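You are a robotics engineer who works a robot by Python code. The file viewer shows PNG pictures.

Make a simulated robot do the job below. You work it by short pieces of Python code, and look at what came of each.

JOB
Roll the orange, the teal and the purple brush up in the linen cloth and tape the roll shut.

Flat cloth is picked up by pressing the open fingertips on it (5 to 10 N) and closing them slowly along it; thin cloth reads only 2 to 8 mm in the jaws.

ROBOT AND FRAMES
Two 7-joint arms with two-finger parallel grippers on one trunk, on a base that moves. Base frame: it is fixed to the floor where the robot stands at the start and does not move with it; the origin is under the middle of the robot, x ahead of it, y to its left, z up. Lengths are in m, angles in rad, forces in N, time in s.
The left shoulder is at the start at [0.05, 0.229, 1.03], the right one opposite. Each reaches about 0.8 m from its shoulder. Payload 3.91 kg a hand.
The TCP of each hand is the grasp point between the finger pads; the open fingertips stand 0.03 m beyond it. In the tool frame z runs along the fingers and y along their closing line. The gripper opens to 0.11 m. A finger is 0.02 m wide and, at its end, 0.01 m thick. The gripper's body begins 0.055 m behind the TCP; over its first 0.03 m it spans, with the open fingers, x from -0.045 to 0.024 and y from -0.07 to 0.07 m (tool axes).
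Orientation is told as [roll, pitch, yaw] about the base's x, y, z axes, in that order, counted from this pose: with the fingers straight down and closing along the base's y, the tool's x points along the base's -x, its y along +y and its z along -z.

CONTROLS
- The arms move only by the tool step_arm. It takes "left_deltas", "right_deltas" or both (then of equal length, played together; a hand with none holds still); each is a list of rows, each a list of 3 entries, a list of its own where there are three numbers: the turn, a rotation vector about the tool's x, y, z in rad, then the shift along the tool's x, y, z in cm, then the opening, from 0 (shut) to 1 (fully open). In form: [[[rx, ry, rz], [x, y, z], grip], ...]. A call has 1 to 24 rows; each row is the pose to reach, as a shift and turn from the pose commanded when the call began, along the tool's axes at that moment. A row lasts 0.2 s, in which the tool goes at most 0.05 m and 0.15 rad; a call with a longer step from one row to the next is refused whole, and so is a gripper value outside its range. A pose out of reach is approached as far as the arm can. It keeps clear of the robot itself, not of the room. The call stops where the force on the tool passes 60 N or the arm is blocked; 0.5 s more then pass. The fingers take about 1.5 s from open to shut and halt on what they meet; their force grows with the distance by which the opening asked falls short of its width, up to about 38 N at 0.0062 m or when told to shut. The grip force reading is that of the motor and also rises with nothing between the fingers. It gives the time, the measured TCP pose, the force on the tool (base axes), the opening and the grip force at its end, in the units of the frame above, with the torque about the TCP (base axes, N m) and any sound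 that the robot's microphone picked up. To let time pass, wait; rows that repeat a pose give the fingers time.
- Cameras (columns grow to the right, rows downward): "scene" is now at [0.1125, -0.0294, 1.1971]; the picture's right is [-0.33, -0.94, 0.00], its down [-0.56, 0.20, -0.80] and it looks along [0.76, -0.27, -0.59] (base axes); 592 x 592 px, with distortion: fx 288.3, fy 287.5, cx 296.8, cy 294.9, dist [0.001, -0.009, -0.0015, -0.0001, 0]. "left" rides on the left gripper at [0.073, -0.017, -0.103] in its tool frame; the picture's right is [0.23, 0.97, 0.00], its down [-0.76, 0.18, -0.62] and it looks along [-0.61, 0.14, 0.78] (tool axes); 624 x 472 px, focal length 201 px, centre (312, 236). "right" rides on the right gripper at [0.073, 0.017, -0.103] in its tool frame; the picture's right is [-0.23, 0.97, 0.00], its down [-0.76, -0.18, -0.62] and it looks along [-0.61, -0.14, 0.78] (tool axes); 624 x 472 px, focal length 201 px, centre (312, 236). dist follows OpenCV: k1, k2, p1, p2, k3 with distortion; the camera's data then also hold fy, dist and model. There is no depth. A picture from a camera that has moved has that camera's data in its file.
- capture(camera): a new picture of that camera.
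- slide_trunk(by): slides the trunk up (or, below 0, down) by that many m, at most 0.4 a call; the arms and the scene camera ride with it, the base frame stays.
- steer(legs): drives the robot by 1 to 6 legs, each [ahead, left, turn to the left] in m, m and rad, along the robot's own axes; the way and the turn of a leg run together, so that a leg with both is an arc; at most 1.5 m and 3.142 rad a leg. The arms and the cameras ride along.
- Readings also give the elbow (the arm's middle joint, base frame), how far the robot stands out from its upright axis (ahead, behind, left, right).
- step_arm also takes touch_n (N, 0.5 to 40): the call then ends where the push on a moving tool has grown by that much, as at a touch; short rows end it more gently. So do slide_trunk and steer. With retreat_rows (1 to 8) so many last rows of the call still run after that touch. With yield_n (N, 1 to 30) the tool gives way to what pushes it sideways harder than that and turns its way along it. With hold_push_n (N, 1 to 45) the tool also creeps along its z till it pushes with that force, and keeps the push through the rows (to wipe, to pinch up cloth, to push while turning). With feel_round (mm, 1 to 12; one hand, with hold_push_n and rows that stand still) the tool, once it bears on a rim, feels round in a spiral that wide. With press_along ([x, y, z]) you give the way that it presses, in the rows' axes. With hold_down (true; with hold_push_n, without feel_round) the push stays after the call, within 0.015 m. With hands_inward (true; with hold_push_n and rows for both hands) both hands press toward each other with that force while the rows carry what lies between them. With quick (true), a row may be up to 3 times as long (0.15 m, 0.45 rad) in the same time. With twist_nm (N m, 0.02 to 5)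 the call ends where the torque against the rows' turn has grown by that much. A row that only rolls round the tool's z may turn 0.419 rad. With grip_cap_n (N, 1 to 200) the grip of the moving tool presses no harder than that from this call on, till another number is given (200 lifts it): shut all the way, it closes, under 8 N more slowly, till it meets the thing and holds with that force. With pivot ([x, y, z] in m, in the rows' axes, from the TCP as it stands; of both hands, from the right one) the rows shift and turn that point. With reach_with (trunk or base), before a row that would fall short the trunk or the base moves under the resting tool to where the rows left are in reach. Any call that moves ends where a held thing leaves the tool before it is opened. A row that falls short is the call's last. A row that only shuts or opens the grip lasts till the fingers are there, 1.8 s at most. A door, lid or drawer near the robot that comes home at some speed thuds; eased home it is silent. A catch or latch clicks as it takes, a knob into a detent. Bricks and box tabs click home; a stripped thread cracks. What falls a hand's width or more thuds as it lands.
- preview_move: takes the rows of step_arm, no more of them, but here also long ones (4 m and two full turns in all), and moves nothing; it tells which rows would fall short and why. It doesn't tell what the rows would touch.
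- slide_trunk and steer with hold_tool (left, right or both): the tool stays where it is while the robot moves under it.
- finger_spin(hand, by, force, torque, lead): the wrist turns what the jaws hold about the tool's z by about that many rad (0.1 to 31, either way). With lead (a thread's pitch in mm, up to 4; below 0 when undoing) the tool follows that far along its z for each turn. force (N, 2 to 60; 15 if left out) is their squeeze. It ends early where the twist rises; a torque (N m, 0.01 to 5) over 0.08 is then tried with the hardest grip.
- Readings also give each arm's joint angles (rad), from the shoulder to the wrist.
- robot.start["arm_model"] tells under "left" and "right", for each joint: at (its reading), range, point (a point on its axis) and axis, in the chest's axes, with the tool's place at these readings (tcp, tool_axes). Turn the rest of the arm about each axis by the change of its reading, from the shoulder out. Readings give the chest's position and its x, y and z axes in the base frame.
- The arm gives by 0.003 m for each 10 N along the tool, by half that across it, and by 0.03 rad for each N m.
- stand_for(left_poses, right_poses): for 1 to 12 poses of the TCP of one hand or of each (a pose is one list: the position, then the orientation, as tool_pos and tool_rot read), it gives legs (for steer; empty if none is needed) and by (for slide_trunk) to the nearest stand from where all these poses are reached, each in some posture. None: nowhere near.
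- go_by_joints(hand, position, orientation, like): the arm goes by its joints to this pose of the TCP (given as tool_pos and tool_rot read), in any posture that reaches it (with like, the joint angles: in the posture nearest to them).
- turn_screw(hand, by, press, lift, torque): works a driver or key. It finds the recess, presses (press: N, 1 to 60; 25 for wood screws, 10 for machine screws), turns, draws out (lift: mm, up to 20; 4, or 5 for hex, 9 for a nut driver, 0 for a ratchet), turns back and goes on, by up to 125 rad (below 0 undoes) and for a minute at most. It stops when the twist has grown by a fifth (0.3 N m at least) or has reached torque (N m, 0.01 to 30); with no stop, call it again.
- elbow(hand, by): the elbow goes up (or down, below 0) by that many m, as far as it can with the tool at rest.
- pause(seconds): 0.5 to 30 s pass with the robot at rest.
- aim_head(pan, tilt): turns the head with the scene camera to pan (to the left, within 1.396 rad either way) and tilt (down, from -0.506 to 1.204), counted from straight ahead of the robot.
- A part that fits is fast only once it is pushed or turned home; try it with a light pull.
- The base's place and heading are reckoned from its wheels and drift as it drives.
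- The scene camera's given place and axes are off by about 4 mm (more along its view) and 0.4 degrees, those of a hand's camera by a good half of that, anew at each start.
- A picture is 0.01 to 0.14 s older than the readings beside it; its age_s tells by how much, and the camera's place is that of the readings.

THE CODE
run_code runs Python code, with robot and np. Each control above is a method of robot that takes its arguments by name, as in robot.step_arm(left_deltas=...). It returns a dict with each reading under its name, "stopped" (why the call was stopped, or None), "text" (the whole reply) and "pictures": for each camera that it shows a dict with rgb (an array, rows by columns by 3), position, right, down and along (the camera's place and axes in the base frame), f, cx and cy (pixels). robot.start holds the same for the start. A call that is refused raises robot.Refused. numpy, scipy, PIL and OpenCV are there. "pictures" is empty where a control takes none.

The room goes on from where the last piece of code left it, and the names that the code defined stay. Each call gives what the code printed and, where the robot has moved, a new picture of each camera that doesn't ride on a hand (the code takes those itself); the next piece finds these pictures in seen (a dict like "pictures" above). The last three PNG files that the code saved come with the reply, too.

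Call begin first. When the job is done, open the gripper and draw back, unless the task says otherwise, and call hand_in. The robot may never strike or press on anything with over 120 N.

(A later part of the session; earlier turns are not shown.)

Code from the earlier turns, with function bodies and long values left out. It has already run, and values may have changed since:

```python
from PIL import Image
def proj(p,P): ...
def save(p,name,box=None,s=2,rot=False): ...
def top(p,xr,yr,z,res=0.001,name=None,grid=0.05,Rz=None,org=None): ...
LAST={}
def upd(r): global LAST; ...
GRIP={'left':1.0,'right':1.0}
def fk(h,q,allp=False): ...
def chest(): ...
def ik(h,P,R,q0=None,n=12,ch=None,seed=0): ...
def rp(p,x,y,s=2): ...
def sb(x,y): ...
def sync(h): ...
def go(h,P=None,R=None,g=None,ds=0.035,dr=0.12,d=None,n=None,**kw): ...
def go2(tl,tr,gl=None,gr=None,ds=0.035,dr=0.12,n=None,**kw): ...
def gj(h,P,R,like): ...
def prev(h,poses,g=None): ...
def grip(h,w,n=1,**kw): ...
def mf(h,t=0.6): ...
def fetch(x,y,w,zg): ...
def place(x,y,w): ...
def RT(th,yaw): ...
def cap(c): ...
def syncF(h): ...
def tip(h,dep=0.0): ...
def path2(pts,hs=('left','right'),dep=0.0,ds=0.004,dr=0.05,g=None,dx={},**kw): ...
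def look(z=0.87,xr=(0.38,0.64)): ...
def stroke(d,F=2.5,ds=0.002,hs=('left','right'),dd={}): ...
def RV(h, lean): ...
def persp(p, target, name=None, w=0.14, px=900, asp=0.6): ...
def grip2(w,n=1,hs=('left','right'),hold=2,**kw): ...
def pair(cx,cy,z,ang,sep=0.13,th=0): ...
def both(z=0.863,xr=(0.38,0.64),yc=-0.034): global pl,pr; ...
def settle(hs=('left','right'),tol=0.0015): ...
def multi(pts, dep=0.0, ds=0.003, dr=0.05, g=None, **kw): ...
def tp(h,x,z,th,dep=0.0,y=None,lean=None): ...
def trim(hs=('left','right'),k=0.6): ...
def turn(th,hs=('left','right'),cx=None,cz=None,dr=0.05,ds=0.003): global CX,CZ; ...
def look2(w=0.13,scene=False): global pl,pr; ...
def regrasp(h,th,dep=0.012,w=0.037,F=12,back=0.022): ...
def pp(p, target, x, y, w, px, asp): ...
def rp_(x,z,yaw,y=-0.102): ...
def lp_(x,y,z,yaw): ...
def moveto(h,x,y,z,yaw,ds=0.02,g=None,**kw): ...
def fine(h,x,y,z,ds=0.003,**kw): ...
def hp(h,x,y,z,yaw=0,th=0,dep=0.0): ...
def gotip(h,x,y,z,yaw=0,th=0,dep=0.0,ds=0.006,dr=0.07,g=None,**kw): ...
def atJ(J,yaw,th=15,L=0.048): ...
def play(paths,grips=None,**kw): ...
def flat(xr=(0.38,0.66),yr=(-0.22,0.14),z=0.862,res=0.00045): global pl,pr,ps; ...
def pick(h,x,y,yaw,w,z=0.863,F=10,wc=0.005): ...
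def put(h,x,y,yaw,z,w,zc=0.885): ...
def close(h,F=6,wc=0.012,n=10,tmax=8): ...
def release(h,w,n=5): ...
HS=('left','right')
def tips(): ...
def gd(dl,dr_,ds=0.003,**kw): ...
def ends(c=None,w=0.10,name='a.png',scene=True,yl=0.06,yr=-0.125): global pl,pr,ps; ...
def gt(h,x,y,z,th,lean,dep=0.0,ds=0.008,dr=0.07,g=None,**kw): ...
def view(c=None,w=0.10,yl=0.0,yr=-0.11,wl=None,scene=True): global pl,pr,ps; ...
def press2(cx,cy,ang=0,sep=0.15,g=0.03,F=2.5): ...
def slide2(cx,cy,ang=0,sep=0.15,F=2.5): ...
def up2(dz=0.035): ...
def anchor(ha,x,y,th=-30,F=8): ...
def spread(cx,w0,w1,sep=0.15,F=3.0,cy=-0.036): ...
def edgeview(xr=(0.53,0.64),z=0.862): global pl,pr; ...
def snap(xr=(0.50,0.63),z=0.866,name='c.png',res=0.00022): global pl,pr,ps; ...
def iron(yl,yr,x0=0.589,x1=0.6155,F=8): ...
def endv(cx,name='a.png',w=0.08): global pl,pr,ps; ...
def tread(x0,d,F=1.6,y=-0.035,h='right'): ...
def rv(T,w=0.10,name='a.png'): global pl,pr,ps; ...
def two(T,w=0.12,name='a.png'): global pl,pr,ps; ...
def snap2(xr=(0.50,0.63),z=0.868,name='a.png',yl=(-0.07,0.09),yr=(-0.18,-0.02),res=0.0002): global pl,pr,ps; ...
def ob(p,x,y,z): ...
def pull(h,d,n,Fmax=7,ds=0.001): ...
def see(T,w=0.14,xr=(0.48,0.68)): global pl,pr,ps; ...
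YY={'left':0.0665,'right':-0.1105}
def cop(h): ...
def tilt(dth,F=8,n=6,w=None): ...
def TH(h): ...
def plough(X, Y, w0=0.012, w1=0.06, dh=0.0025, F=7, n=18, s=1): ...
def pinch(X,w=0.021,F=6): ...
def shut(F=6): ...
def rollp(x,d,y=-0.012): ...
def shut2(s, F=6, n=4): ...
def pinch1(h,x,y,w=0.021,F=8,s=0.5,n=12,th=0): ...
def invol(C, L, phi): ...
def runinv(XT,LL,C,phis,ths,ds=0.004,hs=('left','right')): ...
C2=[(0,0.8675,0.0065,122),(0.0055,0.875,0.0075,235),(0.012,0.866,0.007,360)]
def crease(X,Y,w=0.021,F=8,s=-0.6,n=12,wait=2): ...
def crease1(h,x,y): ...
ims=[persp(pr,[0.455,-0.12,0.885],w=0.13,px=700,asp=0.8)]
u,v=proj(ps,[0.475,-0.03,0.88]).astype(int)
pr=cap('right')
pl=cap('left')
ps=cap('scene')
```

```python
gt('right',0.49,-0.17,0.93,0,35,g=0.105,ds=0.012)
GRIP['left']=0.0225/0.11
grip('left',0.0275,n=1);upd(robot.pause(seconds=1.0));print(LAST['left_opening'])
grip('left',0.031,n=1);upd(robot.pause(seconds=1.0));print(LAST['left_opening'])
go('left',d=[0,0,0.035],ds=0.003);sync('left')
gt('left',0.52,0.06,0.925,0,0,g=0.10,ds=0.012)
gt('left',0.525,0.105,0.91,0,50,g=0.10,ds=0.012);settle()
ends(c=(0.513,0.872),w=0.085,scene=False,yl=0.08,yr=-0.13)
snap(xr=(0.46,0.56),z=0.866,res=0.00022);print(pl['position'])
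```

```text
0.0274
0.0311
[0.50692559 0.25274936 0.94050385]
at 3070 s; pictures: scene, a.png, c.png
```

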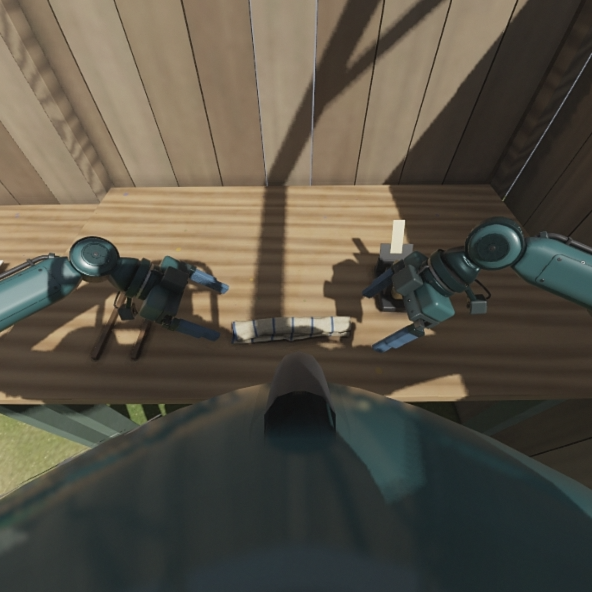

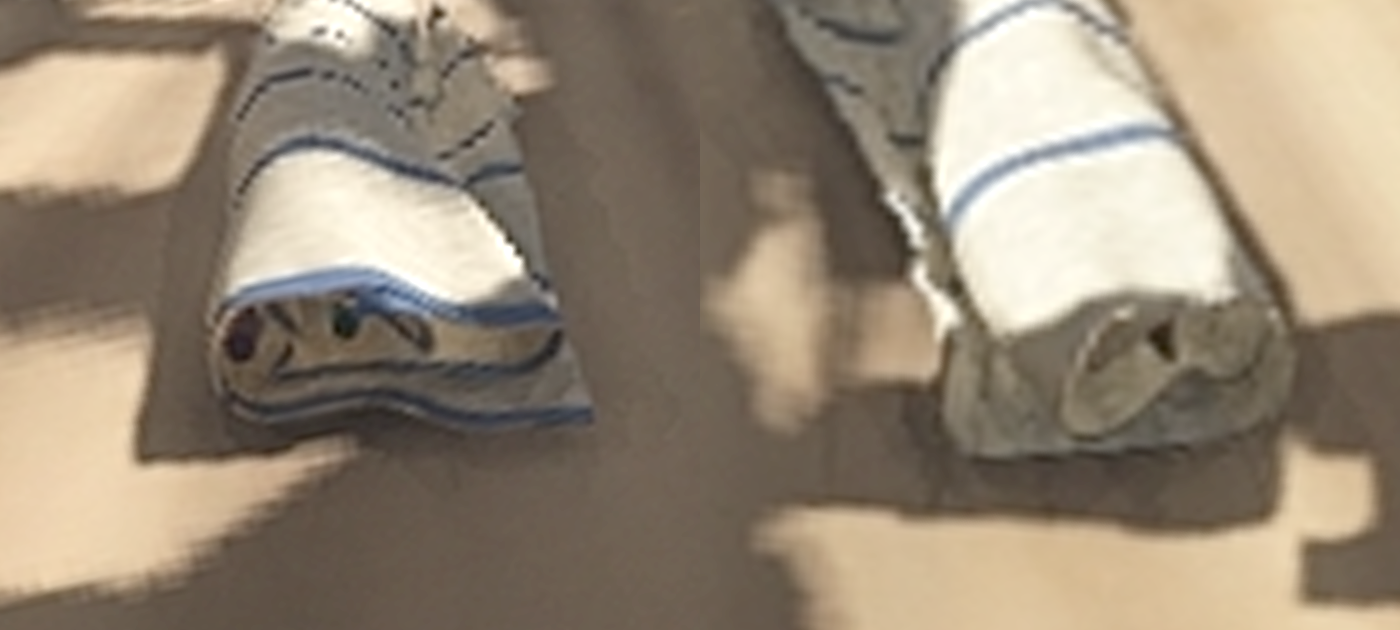

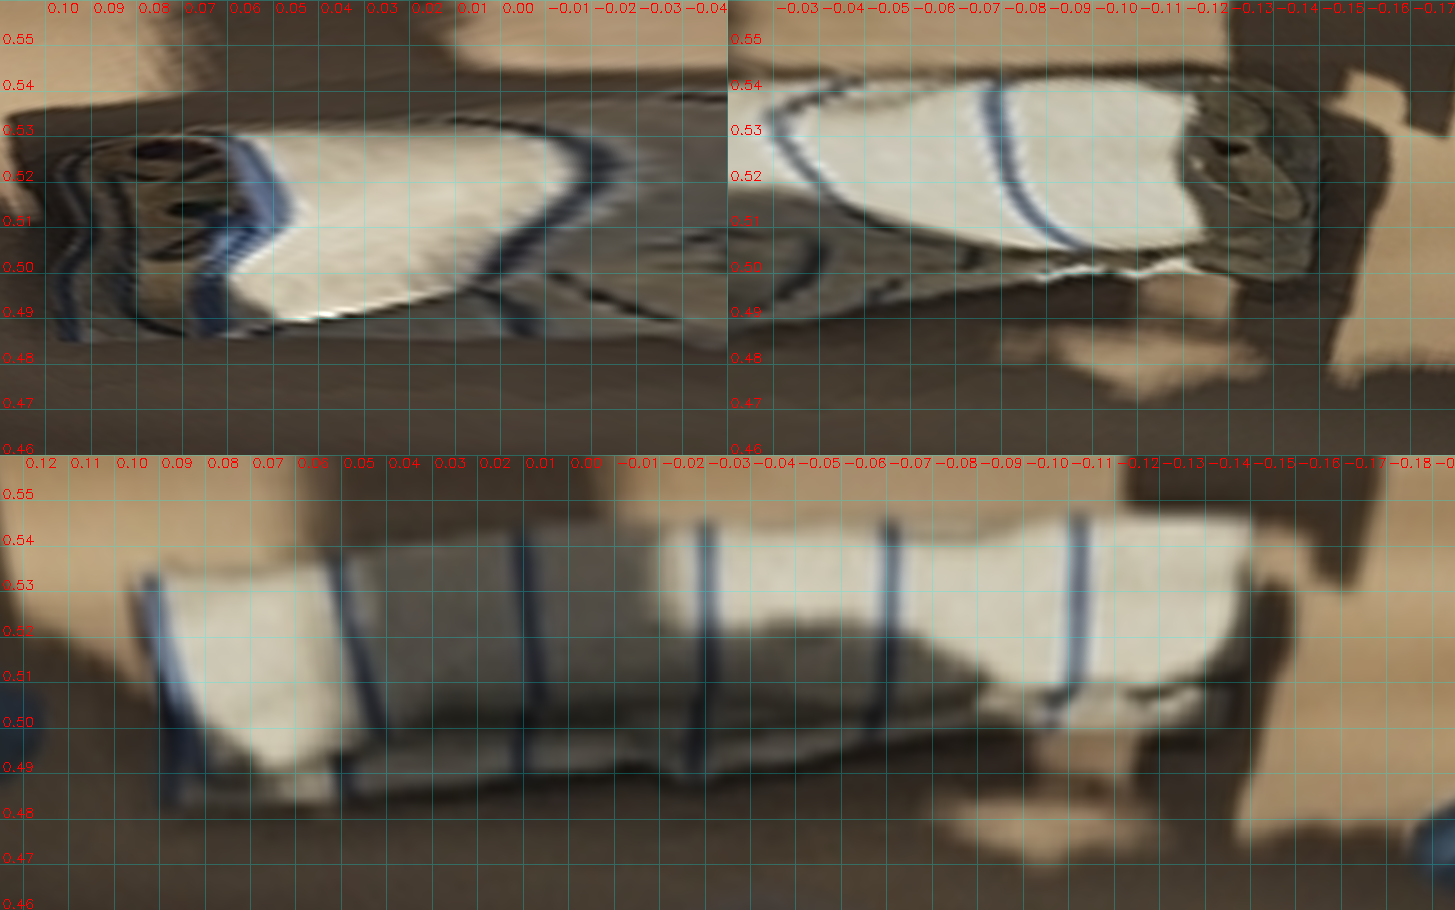

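```python
ims=[]
for (x,y,z,ln) in [(0.535,0.015,0.925,66),(0.515,0.015,0.925,66),(0.555,0.02,0.92,60),(0.53,0.03,0.915,45)]:
    gt('left',x,y,z,0,ln,g=0.105,ds=0.01);settle(['left']);pl=cap('left');print(pl['position'])
    im=persp(pl,[0.511,0.083,0.872],w=0.06,px=700,asp=0.75)
    ims.append((255*(im/255.)**0.7).astype(np.uint8))
Image.fromarray(np.vstack([np.hstack(ims[:2]),np.hstack(ims[2:])])).save('a.png')
```

```text
[0.51711765 0.16535472 0.91240572]
[0.49699543 0.16651925 0.91250572]
[0.53747161 0.17015191 0.92390594]
[0.51164024 0.17485652 0.95750423]
at 3078 s; pictures: scene, a.png
```

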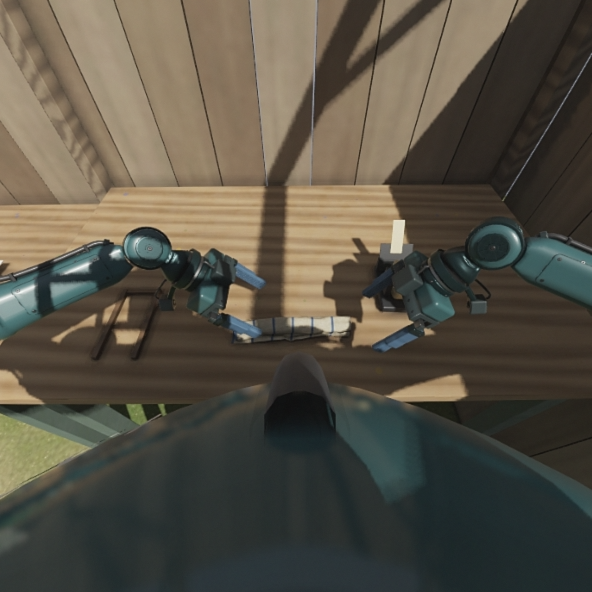

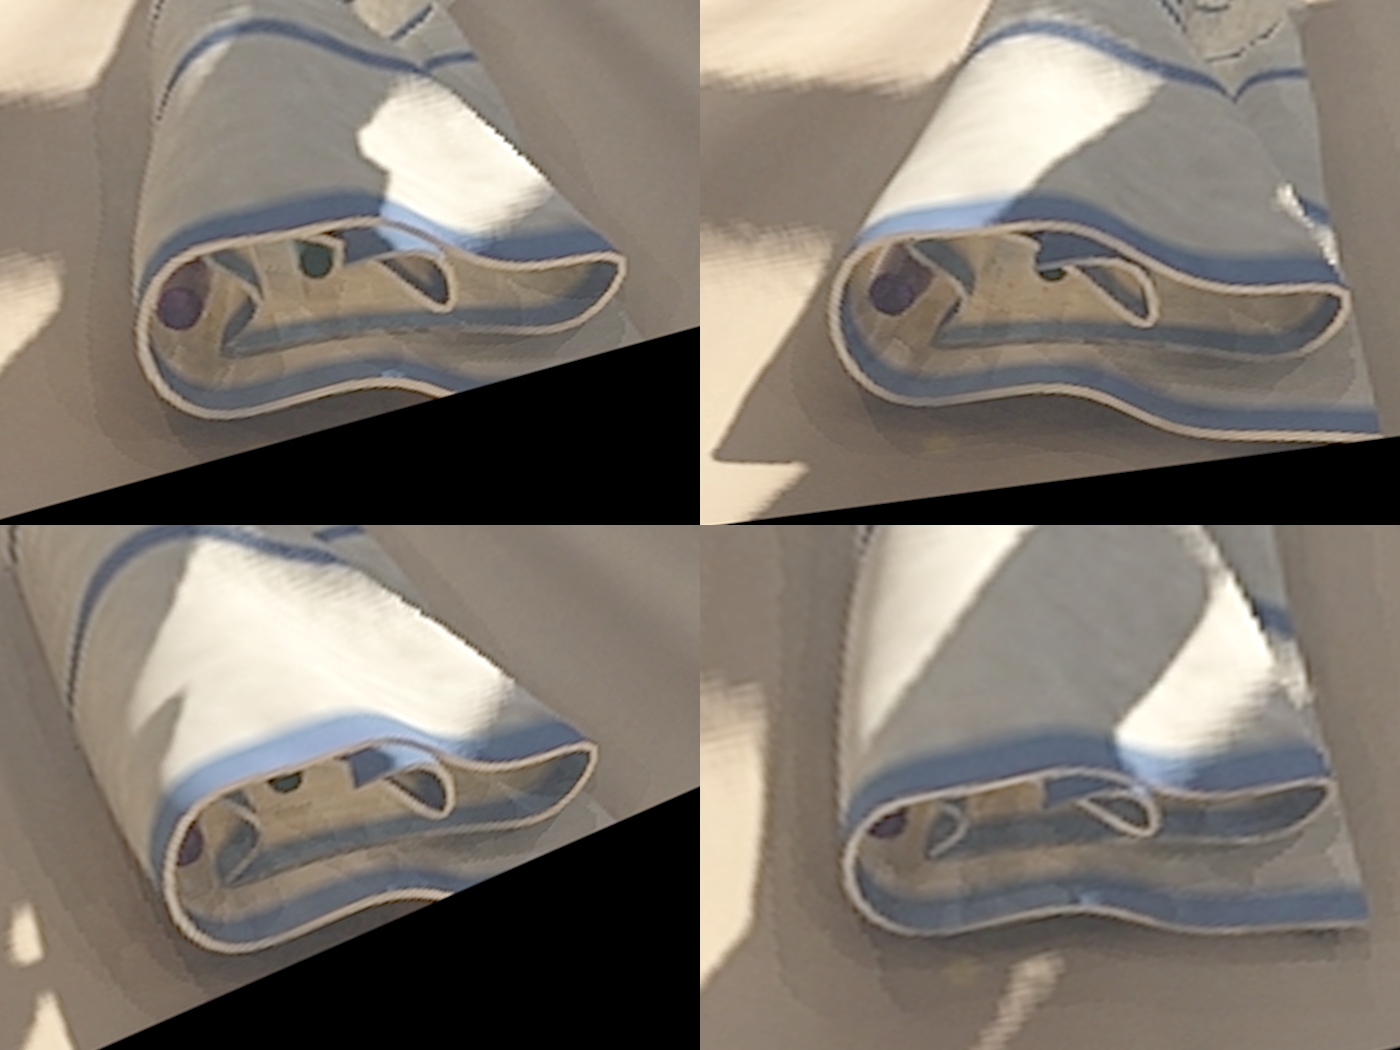

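```python
ims=[]
for (x,y,z,ln) in [(0.54,0.035,0.925,74),(0.522,0.035,0.925,74),(0.505,0.035,0.925,74),(0.552,0.035,0.925,74)]:
    gt('left',x,y,z,0,ln,g=0.105,ds=0.008,touch_n=3);settle(['left']);pl=cap('left');print(pl['position'])
    im=persp(pl,[0.515,0.083,0.873],w=0.045,px=700,asp=0.75)
    ims.append((255*(im/255.)**0.6).astype(np.uint8))
Image.fromarray(np.vstack([np.hstack(ims[:2]),np.hstack(ims[2:])])).save('a.png')
```

```text
[0.52191296 0.18110459 0.89290273]
[0.50414452 0.18172926 0.89280384]
[0.48798497 0.1809271  0.89050331]
[0.53377717 0.18246487 0.88970331]
at 3087 s; pictures: scene, a.png
```

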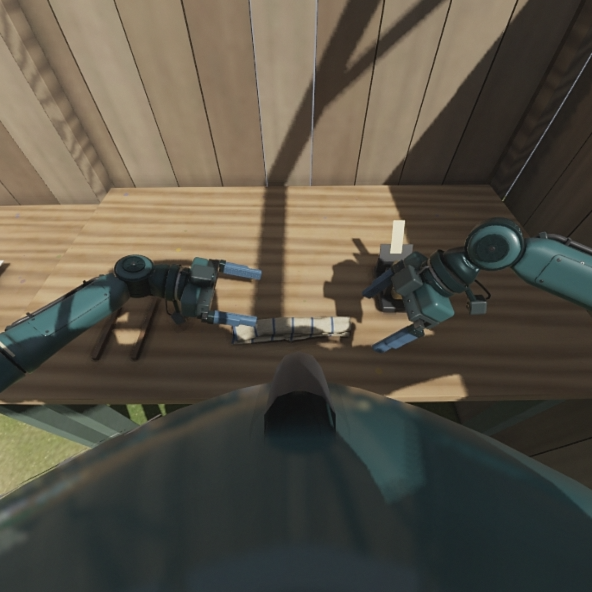

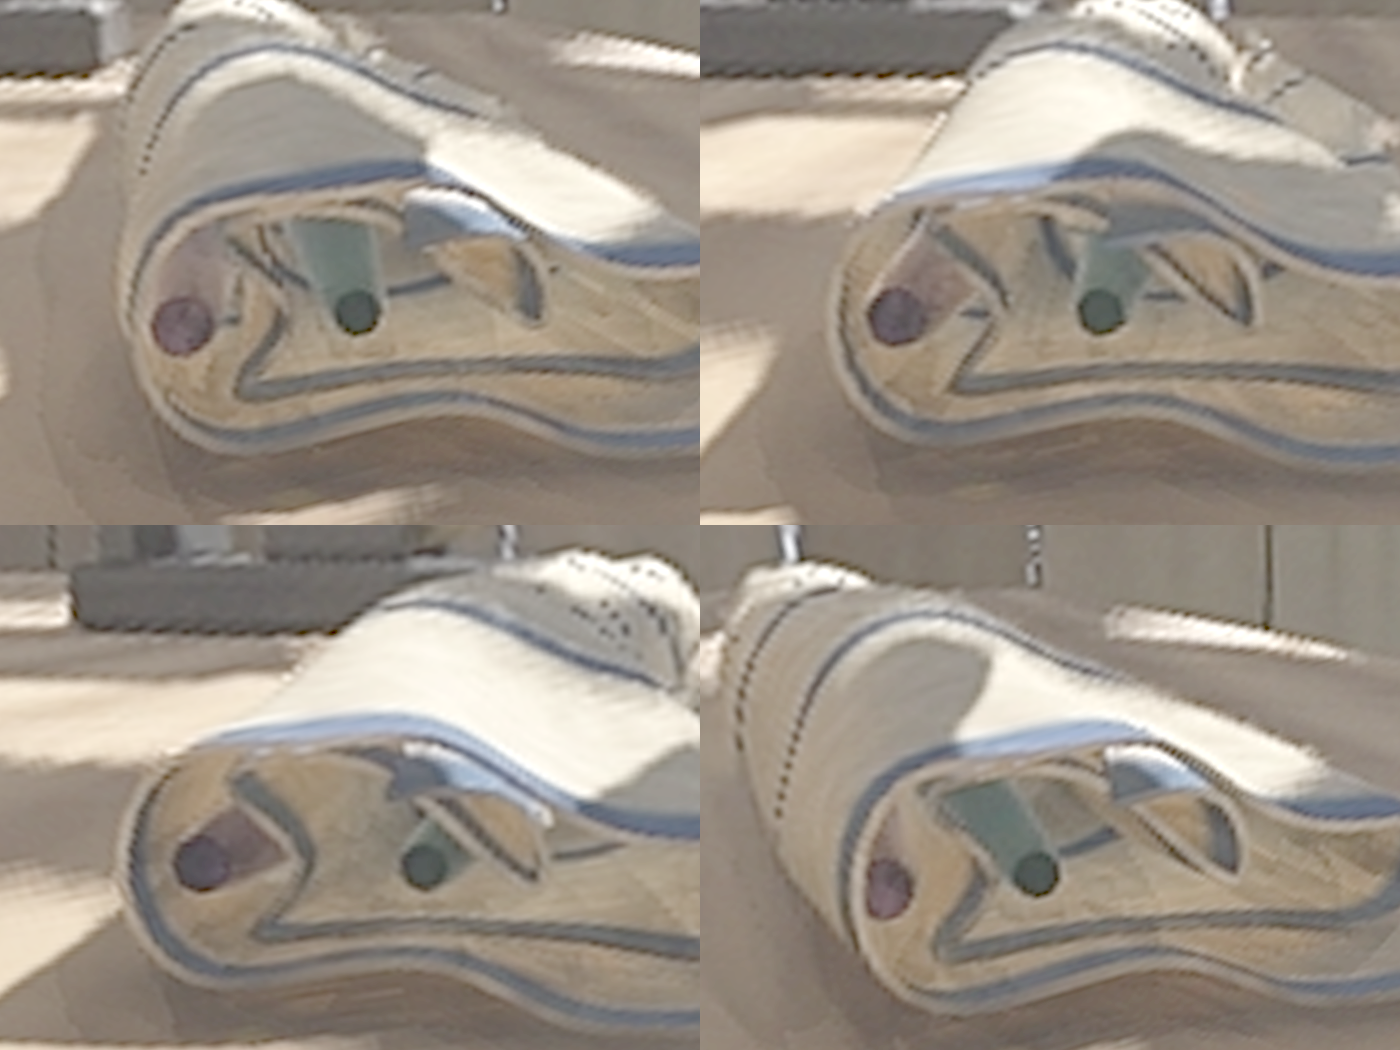

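```python
gt('left',0.53,0.04,0.94,0,45,g=0.06,ds=0.012)
gt('right',0.48,-0.19,0.95,0,45,g=0.105,ds=0.012)
gt('left',0.5215,-0.0,0.925,0,0,g=0.044,ds=0.012)
moveto('left',0.5215,-0.034,0.90,0,g=0.044,ds=0.012,grip_cap_n=200);settle();trim(['left'],0.7)
fine('left',0.5215,-0.034,0.873);fine('left',0.5215,-0.034,0.8668,ds=0.0015);settle(['left']);print(tip('left'),mf('left'))
for w in (0.034,0.028):
    grip('left',w,n=1,grip_cap_n=4);upd(robot.pause(seconds=0.5))
grip('left',0.021,n=1,grip_cap_n=4);upd(robot.pause(seconds=2.0));print(LAST['left_opening'],LAST['left_gripper_force'])
go('left',d=[0,0,0.02],ds=0.002);settle(['left']);print(LAST['left_opening'],LAST['left_gripper_force'],mf('left'))
go('left',d=[0.0,0,0.05],ds=0.004);settle()
pr=cap('right');ps=cap('scene');pl=cap('left')
Image.fromarray(np.hstack([persp(pl,[0.52,0.02,0.93],w=0.13,px=700,asp=1.0),persp(pr,[0.522,-0.13,0.925],w=0.12,px=700,asp=1.0)])).save('a.png')
```

```text
[ 0.5216 -0.0325  0.8655] [ 0.01 -0.25  0.01]
0.0229 5.2
0.0228 4.6 [ 0.04  0.21 -0.28]
at 3112 s; pictures: scene, a.png
```

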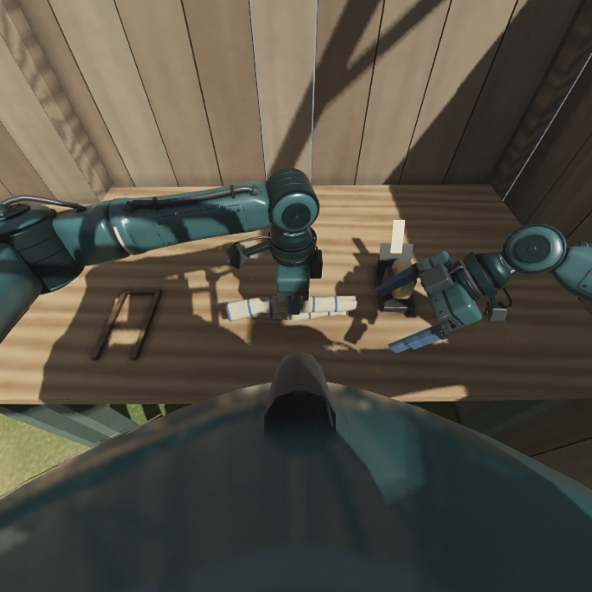

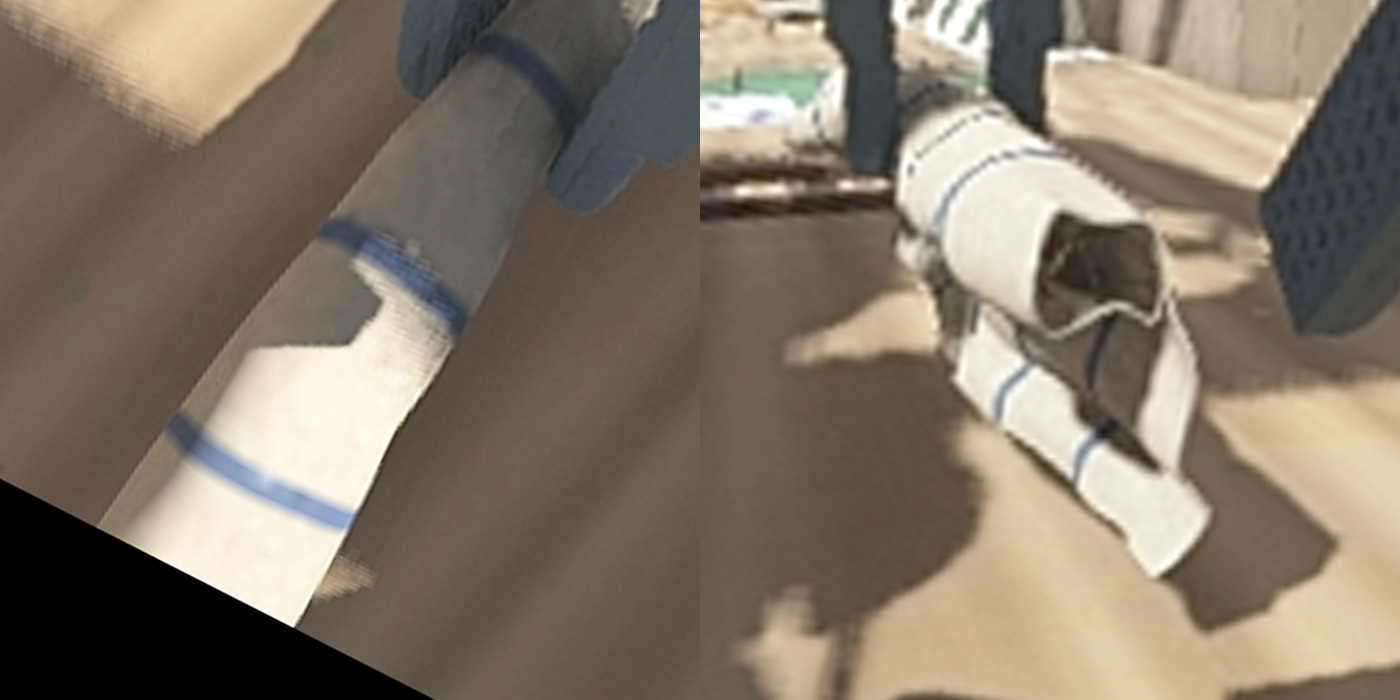

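```python
gt('right',0.465,-0.185,0.93,0,65,g=0.105,ds=0.012);settle()
pr=cap('right');ps=cap('scene')
a=persp(pr,[0.52,-0.06,0.92],w=0.16,px=1100,asp=0.6)
u,v=proj(ps,[0.52,-0.03,0.92]).astype(int);save(ps,'b.png',(u-90,v-35,u+90,v+45),7.5)
Image.fromarray(a).save('a.png')
```

```text
at 3114 s; pictures: scene, b.png, a.png
```

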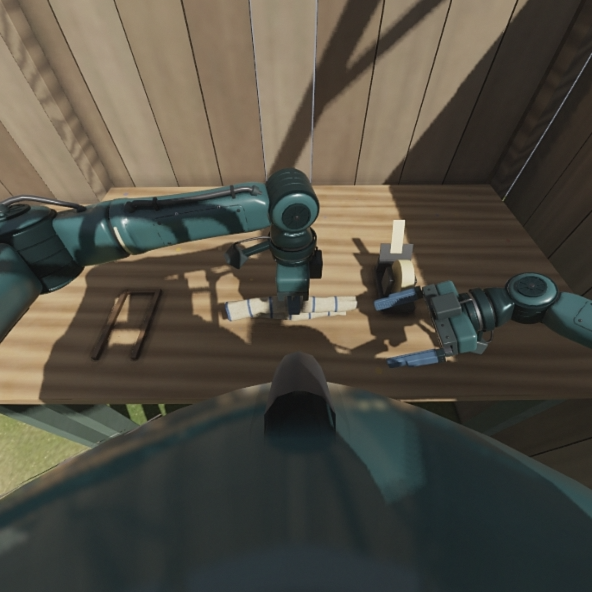

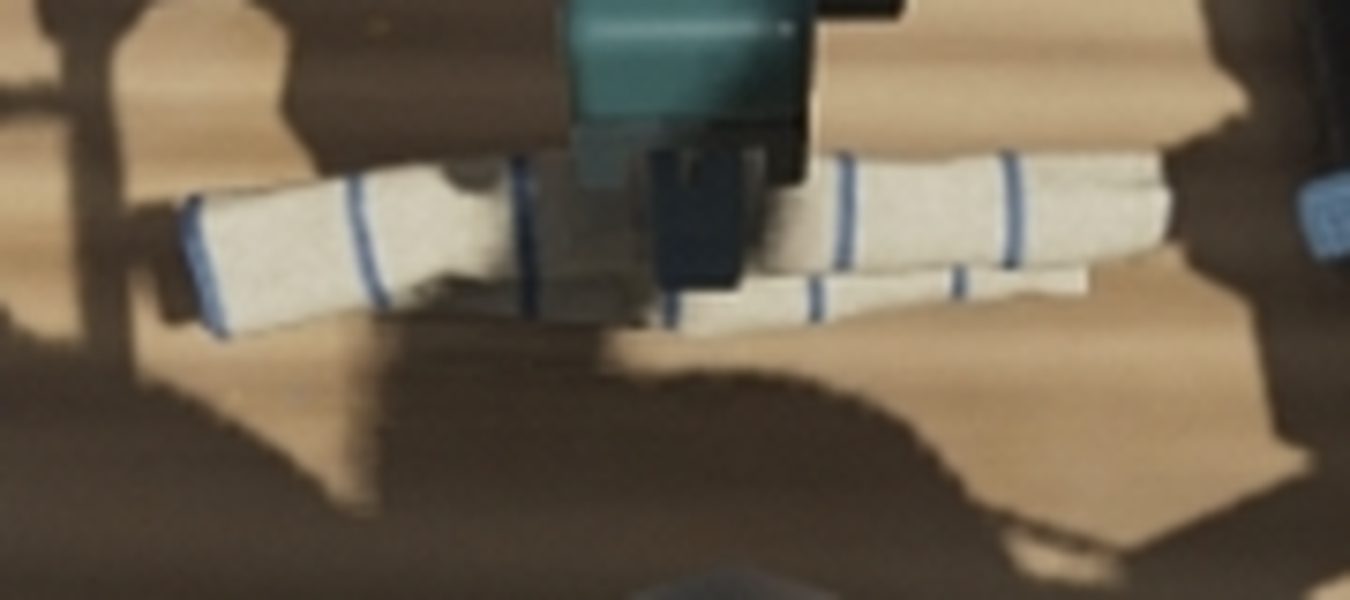

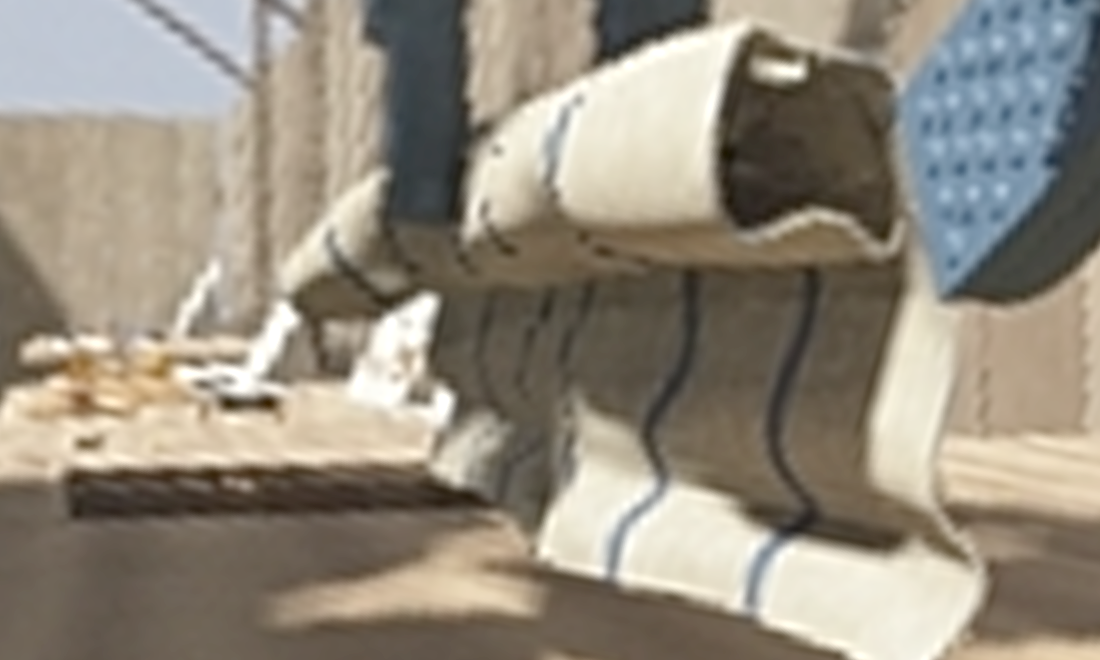

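```python
gt('right',0.465,-0.19,0.95,0,45,g=0.105,ds=0.012)
moveto('left',0.615,-0.028,0.93,0,ds=0.006)
moveto('left',0.605,-0.028,0.910,0,ds=0.003)
moveto('left',0.570,-0.028,0.893,0,ds=0.003)
moveto('left',0.545,-0.028,0.876,0,ds=0.003)
moveto('left',0.535,-0.028,0.869,0,ds=0.002);settle(['left'])
go('left',d=[0,0,0.8645-tip('left')[2]],ds=0.0007,touch_n=1.2);settle(['left']);print(tip('left'),mf('left'),LAST['left_opening'])
GRIP['left']=0.022/0.11
grip('left',0.028,n=1);upd(robot.pause(seconds=1.0));grip('left',0.032,n=1);upd(robot.pause(seconds=0.7))
go('left',d=[0,0,0.035],ds=0.004);sync('left')
gt('right',0.52,-0.14,0.94,0,15,g=0.09,ds=0.015)
gt('right',0.56,-0.13,0.925,0,10,g=0.09,ds=0.015);gt('left',0.56,0.085,0.915,0,45,g=0.09);settle()
ends(c=(0.555,0.872),w=0.12,scene=False,yl=0.075,yr=-0.13)
snap(xr=(0.49,0.63),z=0.864,res=0.00025)
```

```text
STOP: stopped in row 8 (left hand): the force on the tool changed by as much as was asked; the c
[ 0.5353 -0.027   0.8674] [ 0.19 -0.37  0.17] 0.0229
at 3144 s; pictures: scene, a.png, c.png
```

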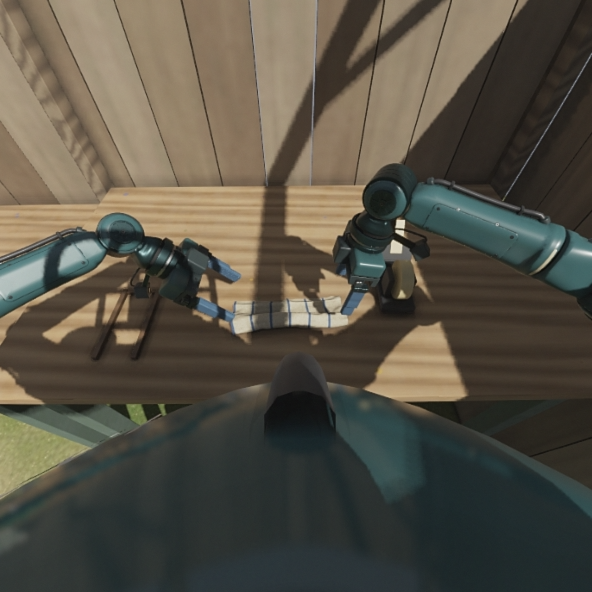

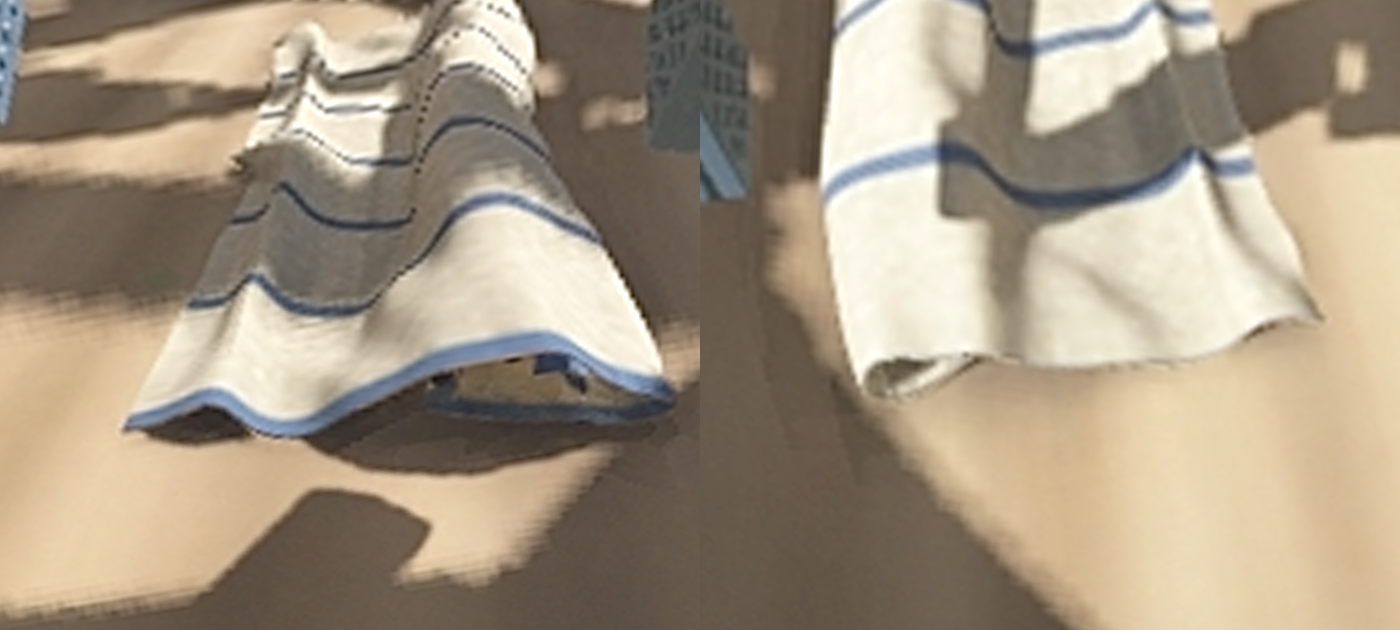

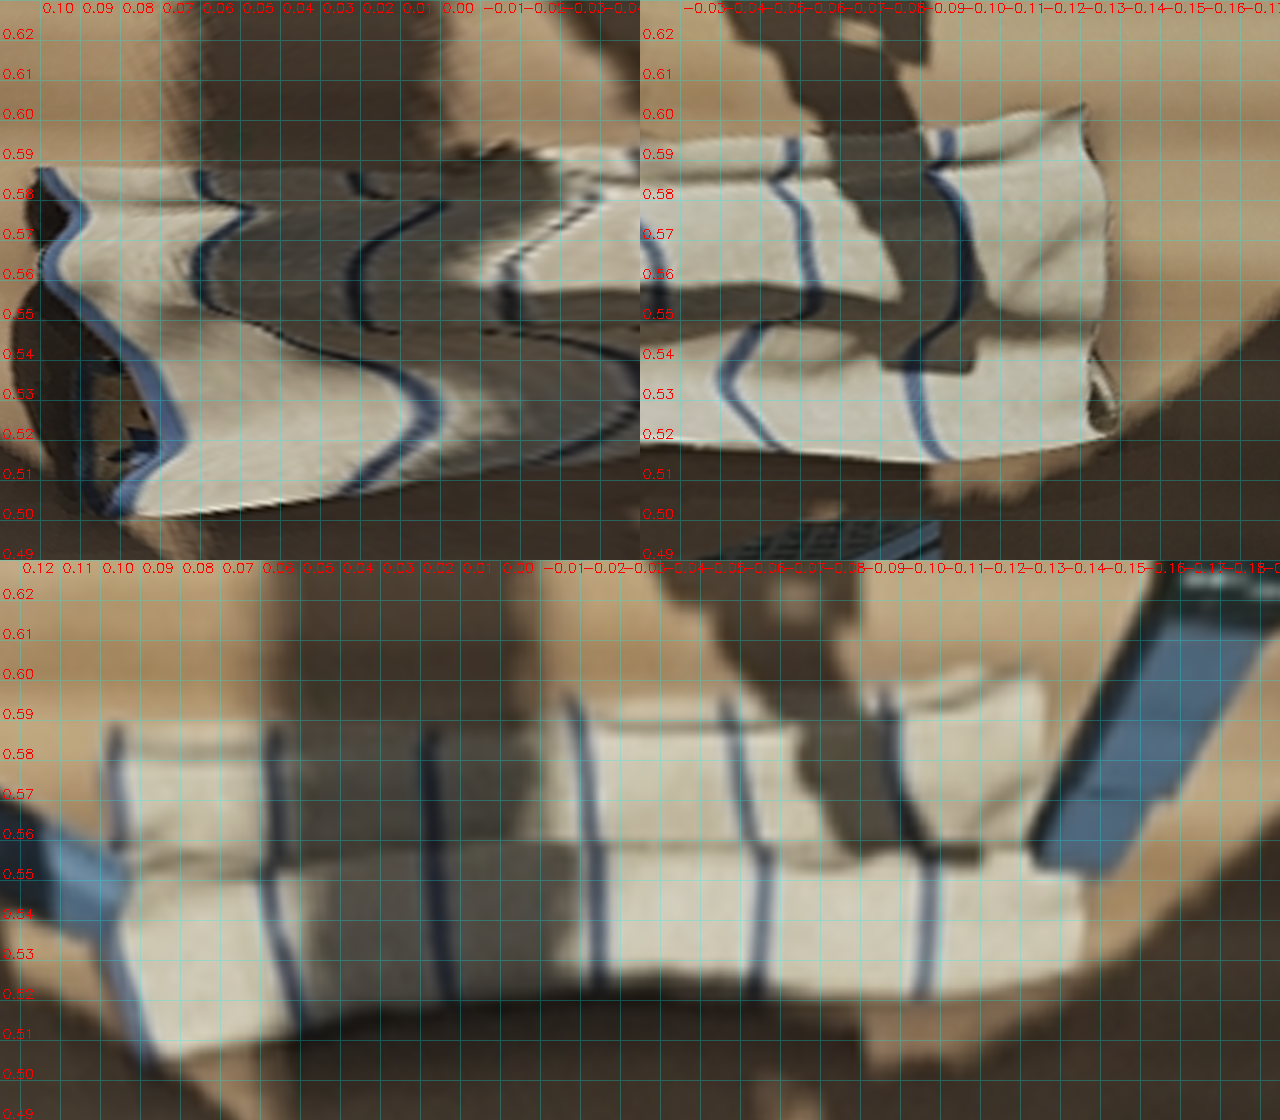

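```python
gt('left',0.58,0.07,0.925,0,0,g=0.03,ds=0.012);gt('right',0.585,-0.10,0.925,0,0,g=0.03,ds=0.012)
YY['left']=0.062;YY['right']=-0.093
pinch({'left':0.5795,'right':0.5865},w=0.014,F=7)
shut2(-0.3,F=7)
if min(LAST[h+'_opening'] for h in HS)>0.001:
    gd([0,0,0.012],[0,0,0.012],ds=0.003)
    XT={'left':0.528,'right':0.529};LL={'left':0.086,'right':0.090}
    runinv(XT,LL,C2,[175,160,145,130,115,100,85],[0,0,0,0,0,0,0]);settle()
    print(tips(),[LAST[h+'_opening'] for h in HS])
    ends(c=(0.53,0.878),w=0.10,scene=False,yl=0.075,yr=-0.115)
```

```text
{'left': array([0.5805, 0.0611, 0.8602]), 'right': array([ 0.5866, -0.0913,  0.8612])} [0.0139, 0.0144]
{'left': array([0.5799, 0.0599, 0.8608]), 'right': array([ 0.5853, -0.0907,  0.8624])} [(0.0001, 24.5), (0.0015, 19.7)]
at 3157 s; pictures: scene
```

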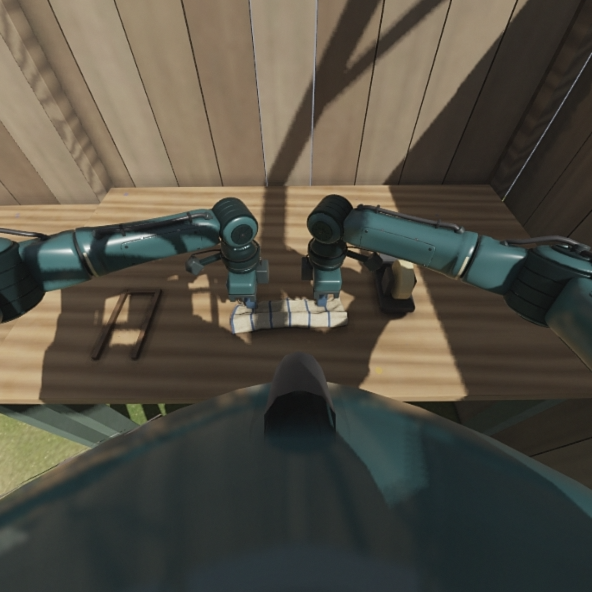

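```python
ends(c=(0.578,0.864),w=0.07,scene=False,yl=0.07,yr=-0.10,name='b.png')
go('left',d=[0,0,0.016],ds=0.004);sync('left')
grip('left',0.03,n=1);settle(['left'])
pl=cap('left');top(pl,(0.53,0.62),(0.02,0.12),0.862,res=0.00012,grid=0.01,name='a.png');print(tips())
```

```text
{'left': array([0.5797, 0.0601, 0.8738]), 'right': array([ 0.5854, -0.0907,  0.8624])}
at 3161 s; pictures: scene, b.png, a.png
```

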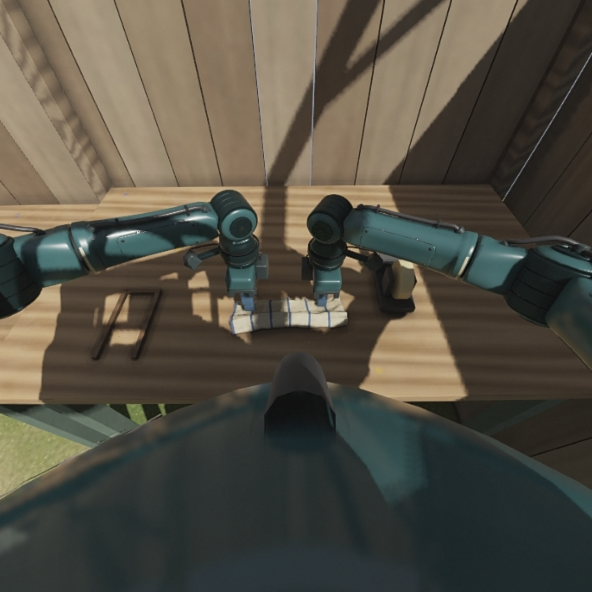

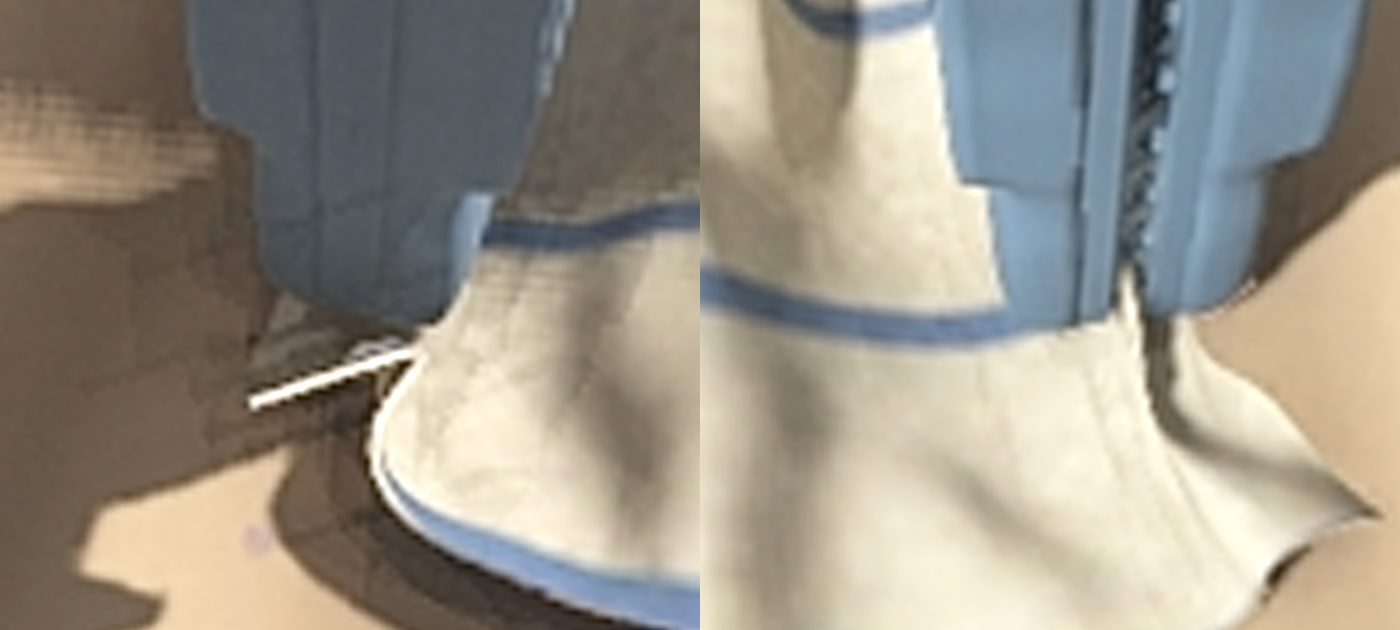

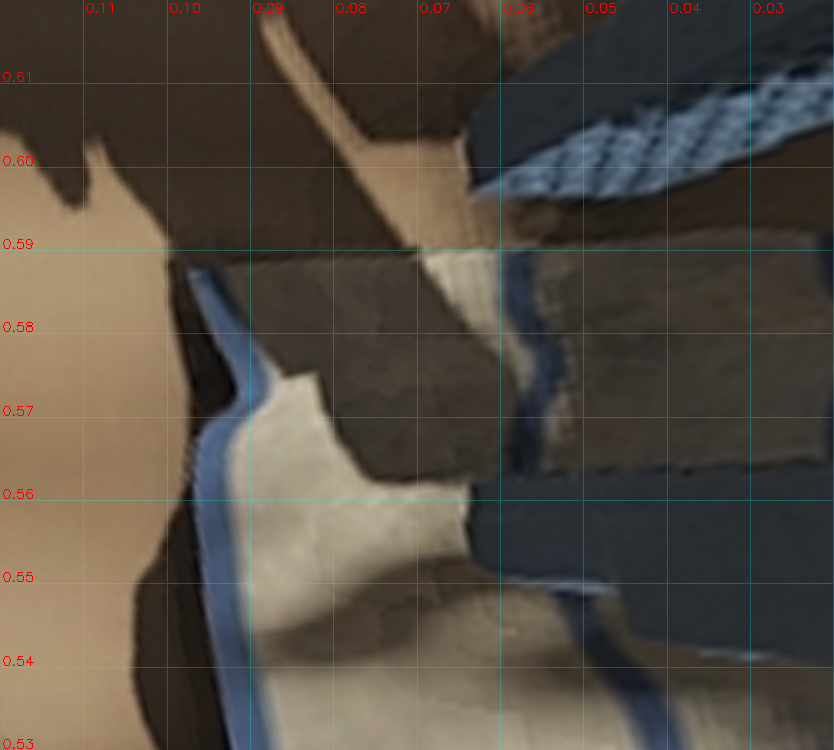

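```python
pinch1('left',0.576,0.062,w=0.02,F=8,s=0,n=6)
if min(LAST[h+'_opening'] for h in HS)>0.001:
    gd([0,0,0.012],[0,0,0.012],ds=0.003)
    XT={'left':0.528,'right':0.529};LL={'left':0.083,'right':0.090}
    runinv(XT,LL,C2,[175,160,145,130,115,100,85],[0,0,0,0,0,0,0]);settle()
    print(tips(),[LAST[h+'_opening'] for h in HS])
    ends(c=(0.53,0.878),w=0.10,scene=False,yl=0.075,yr=-0.115)
```

```text
[0.5777 0.061  0.8604] (array([-0.7,  1.7,  8.1]), array([0.059, 0.012, 0.03 ]), np.float64(0.0013))
[0.5784 0.0607 0.8604] 0.0021 19.1
{'left': array([0.5137, 0.064 , 0.9392]), 'right': array([ 0.5154, -0.0934,  0.9435])} [0.002, 0.0014]
at 3179 s; pictures: scene, a.png
```

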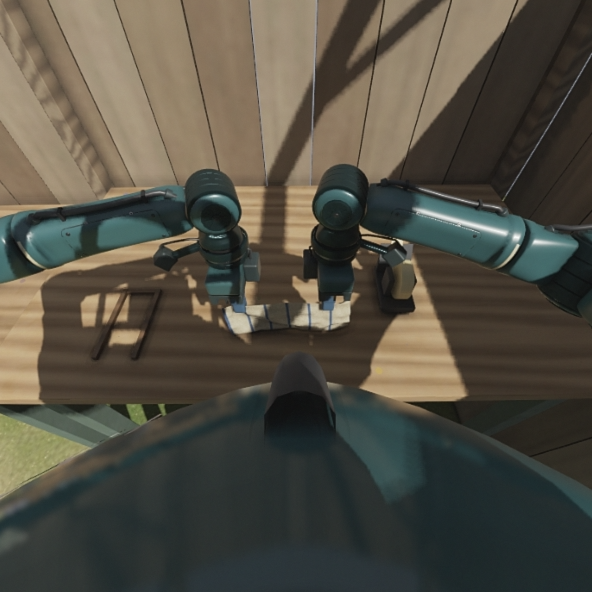

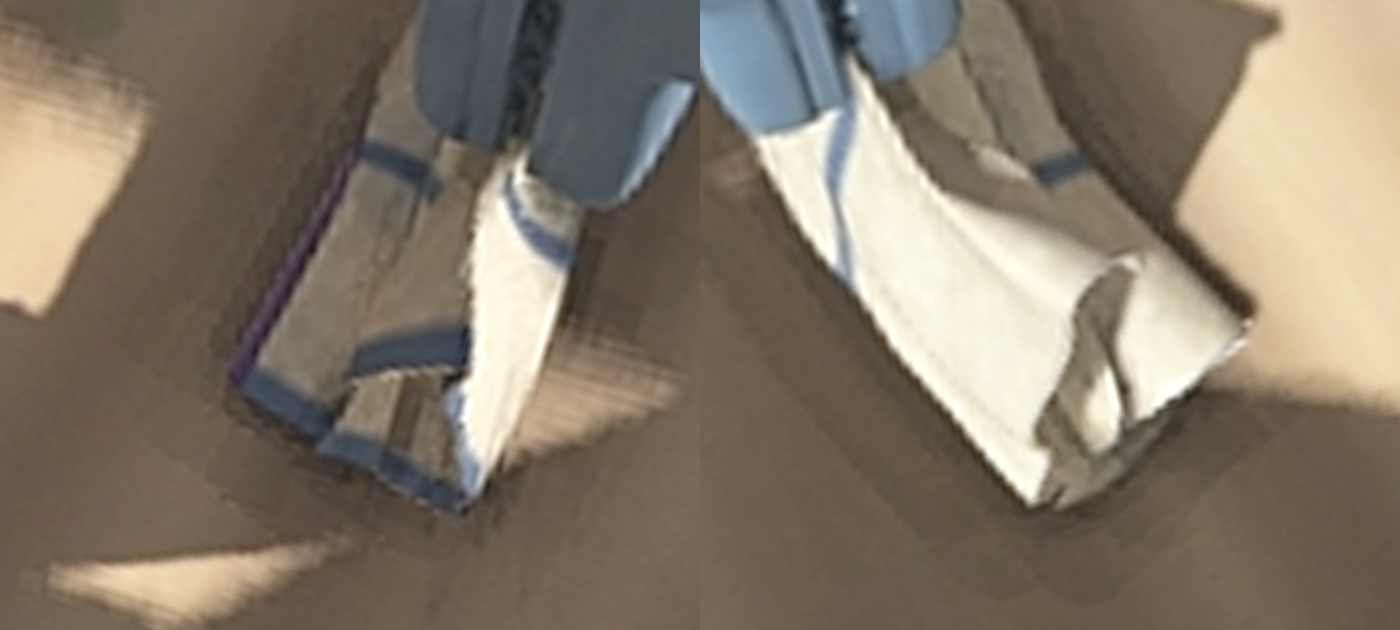

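```python
LL={'left':0.090,'right':0.096}
runinv(XT,LL,C2,[70,55,40,25,12,7],[-5,-12,-20,-28,-30,-30]);settle()
gd([-0.006,0,0],[-0.004,0,0],ds=0.001);settle();print(tips(),[LAST[h+'_opening'] for h in HS])
for h in HS: GRIP[h]=0.001/0.11
grip2(0.012,n=2,hold=3);settle()
gd([-0.008,0,0.003],[-0.008,0,0.003],ds=0.003);up2(0.03)
go2(tp('left',0.49,0.94,0,y=0.07),tp('right',0.49,0.94,0,y=-0.115),gl=0.95,gr=0.95,ds=0.015);settle()
flat(xr=(0.39,0.59),yr=(-0.17,0.12),z=0.864,res=0.0004)
gt('left',0.54,0.085,0.925,0,45,g=0.105);gt('left',0.545,0.035,0.928,0,70,g=0.105);settle();pl=cap('left')
im=persp(pl,[0.52,0.083,0.873],w=0.075,px=1200,asp=0.55);Image.fromarray(im).save('c.png')
```

```text
{'left': array([0.4317, 0.063 , 0.8714]), 'right': array([ 0.4275, -0.0948,  0.869 ])} [0.002, 0.0014]
at 3201 s; pictures: scene, a.png, b.png, c.png
```

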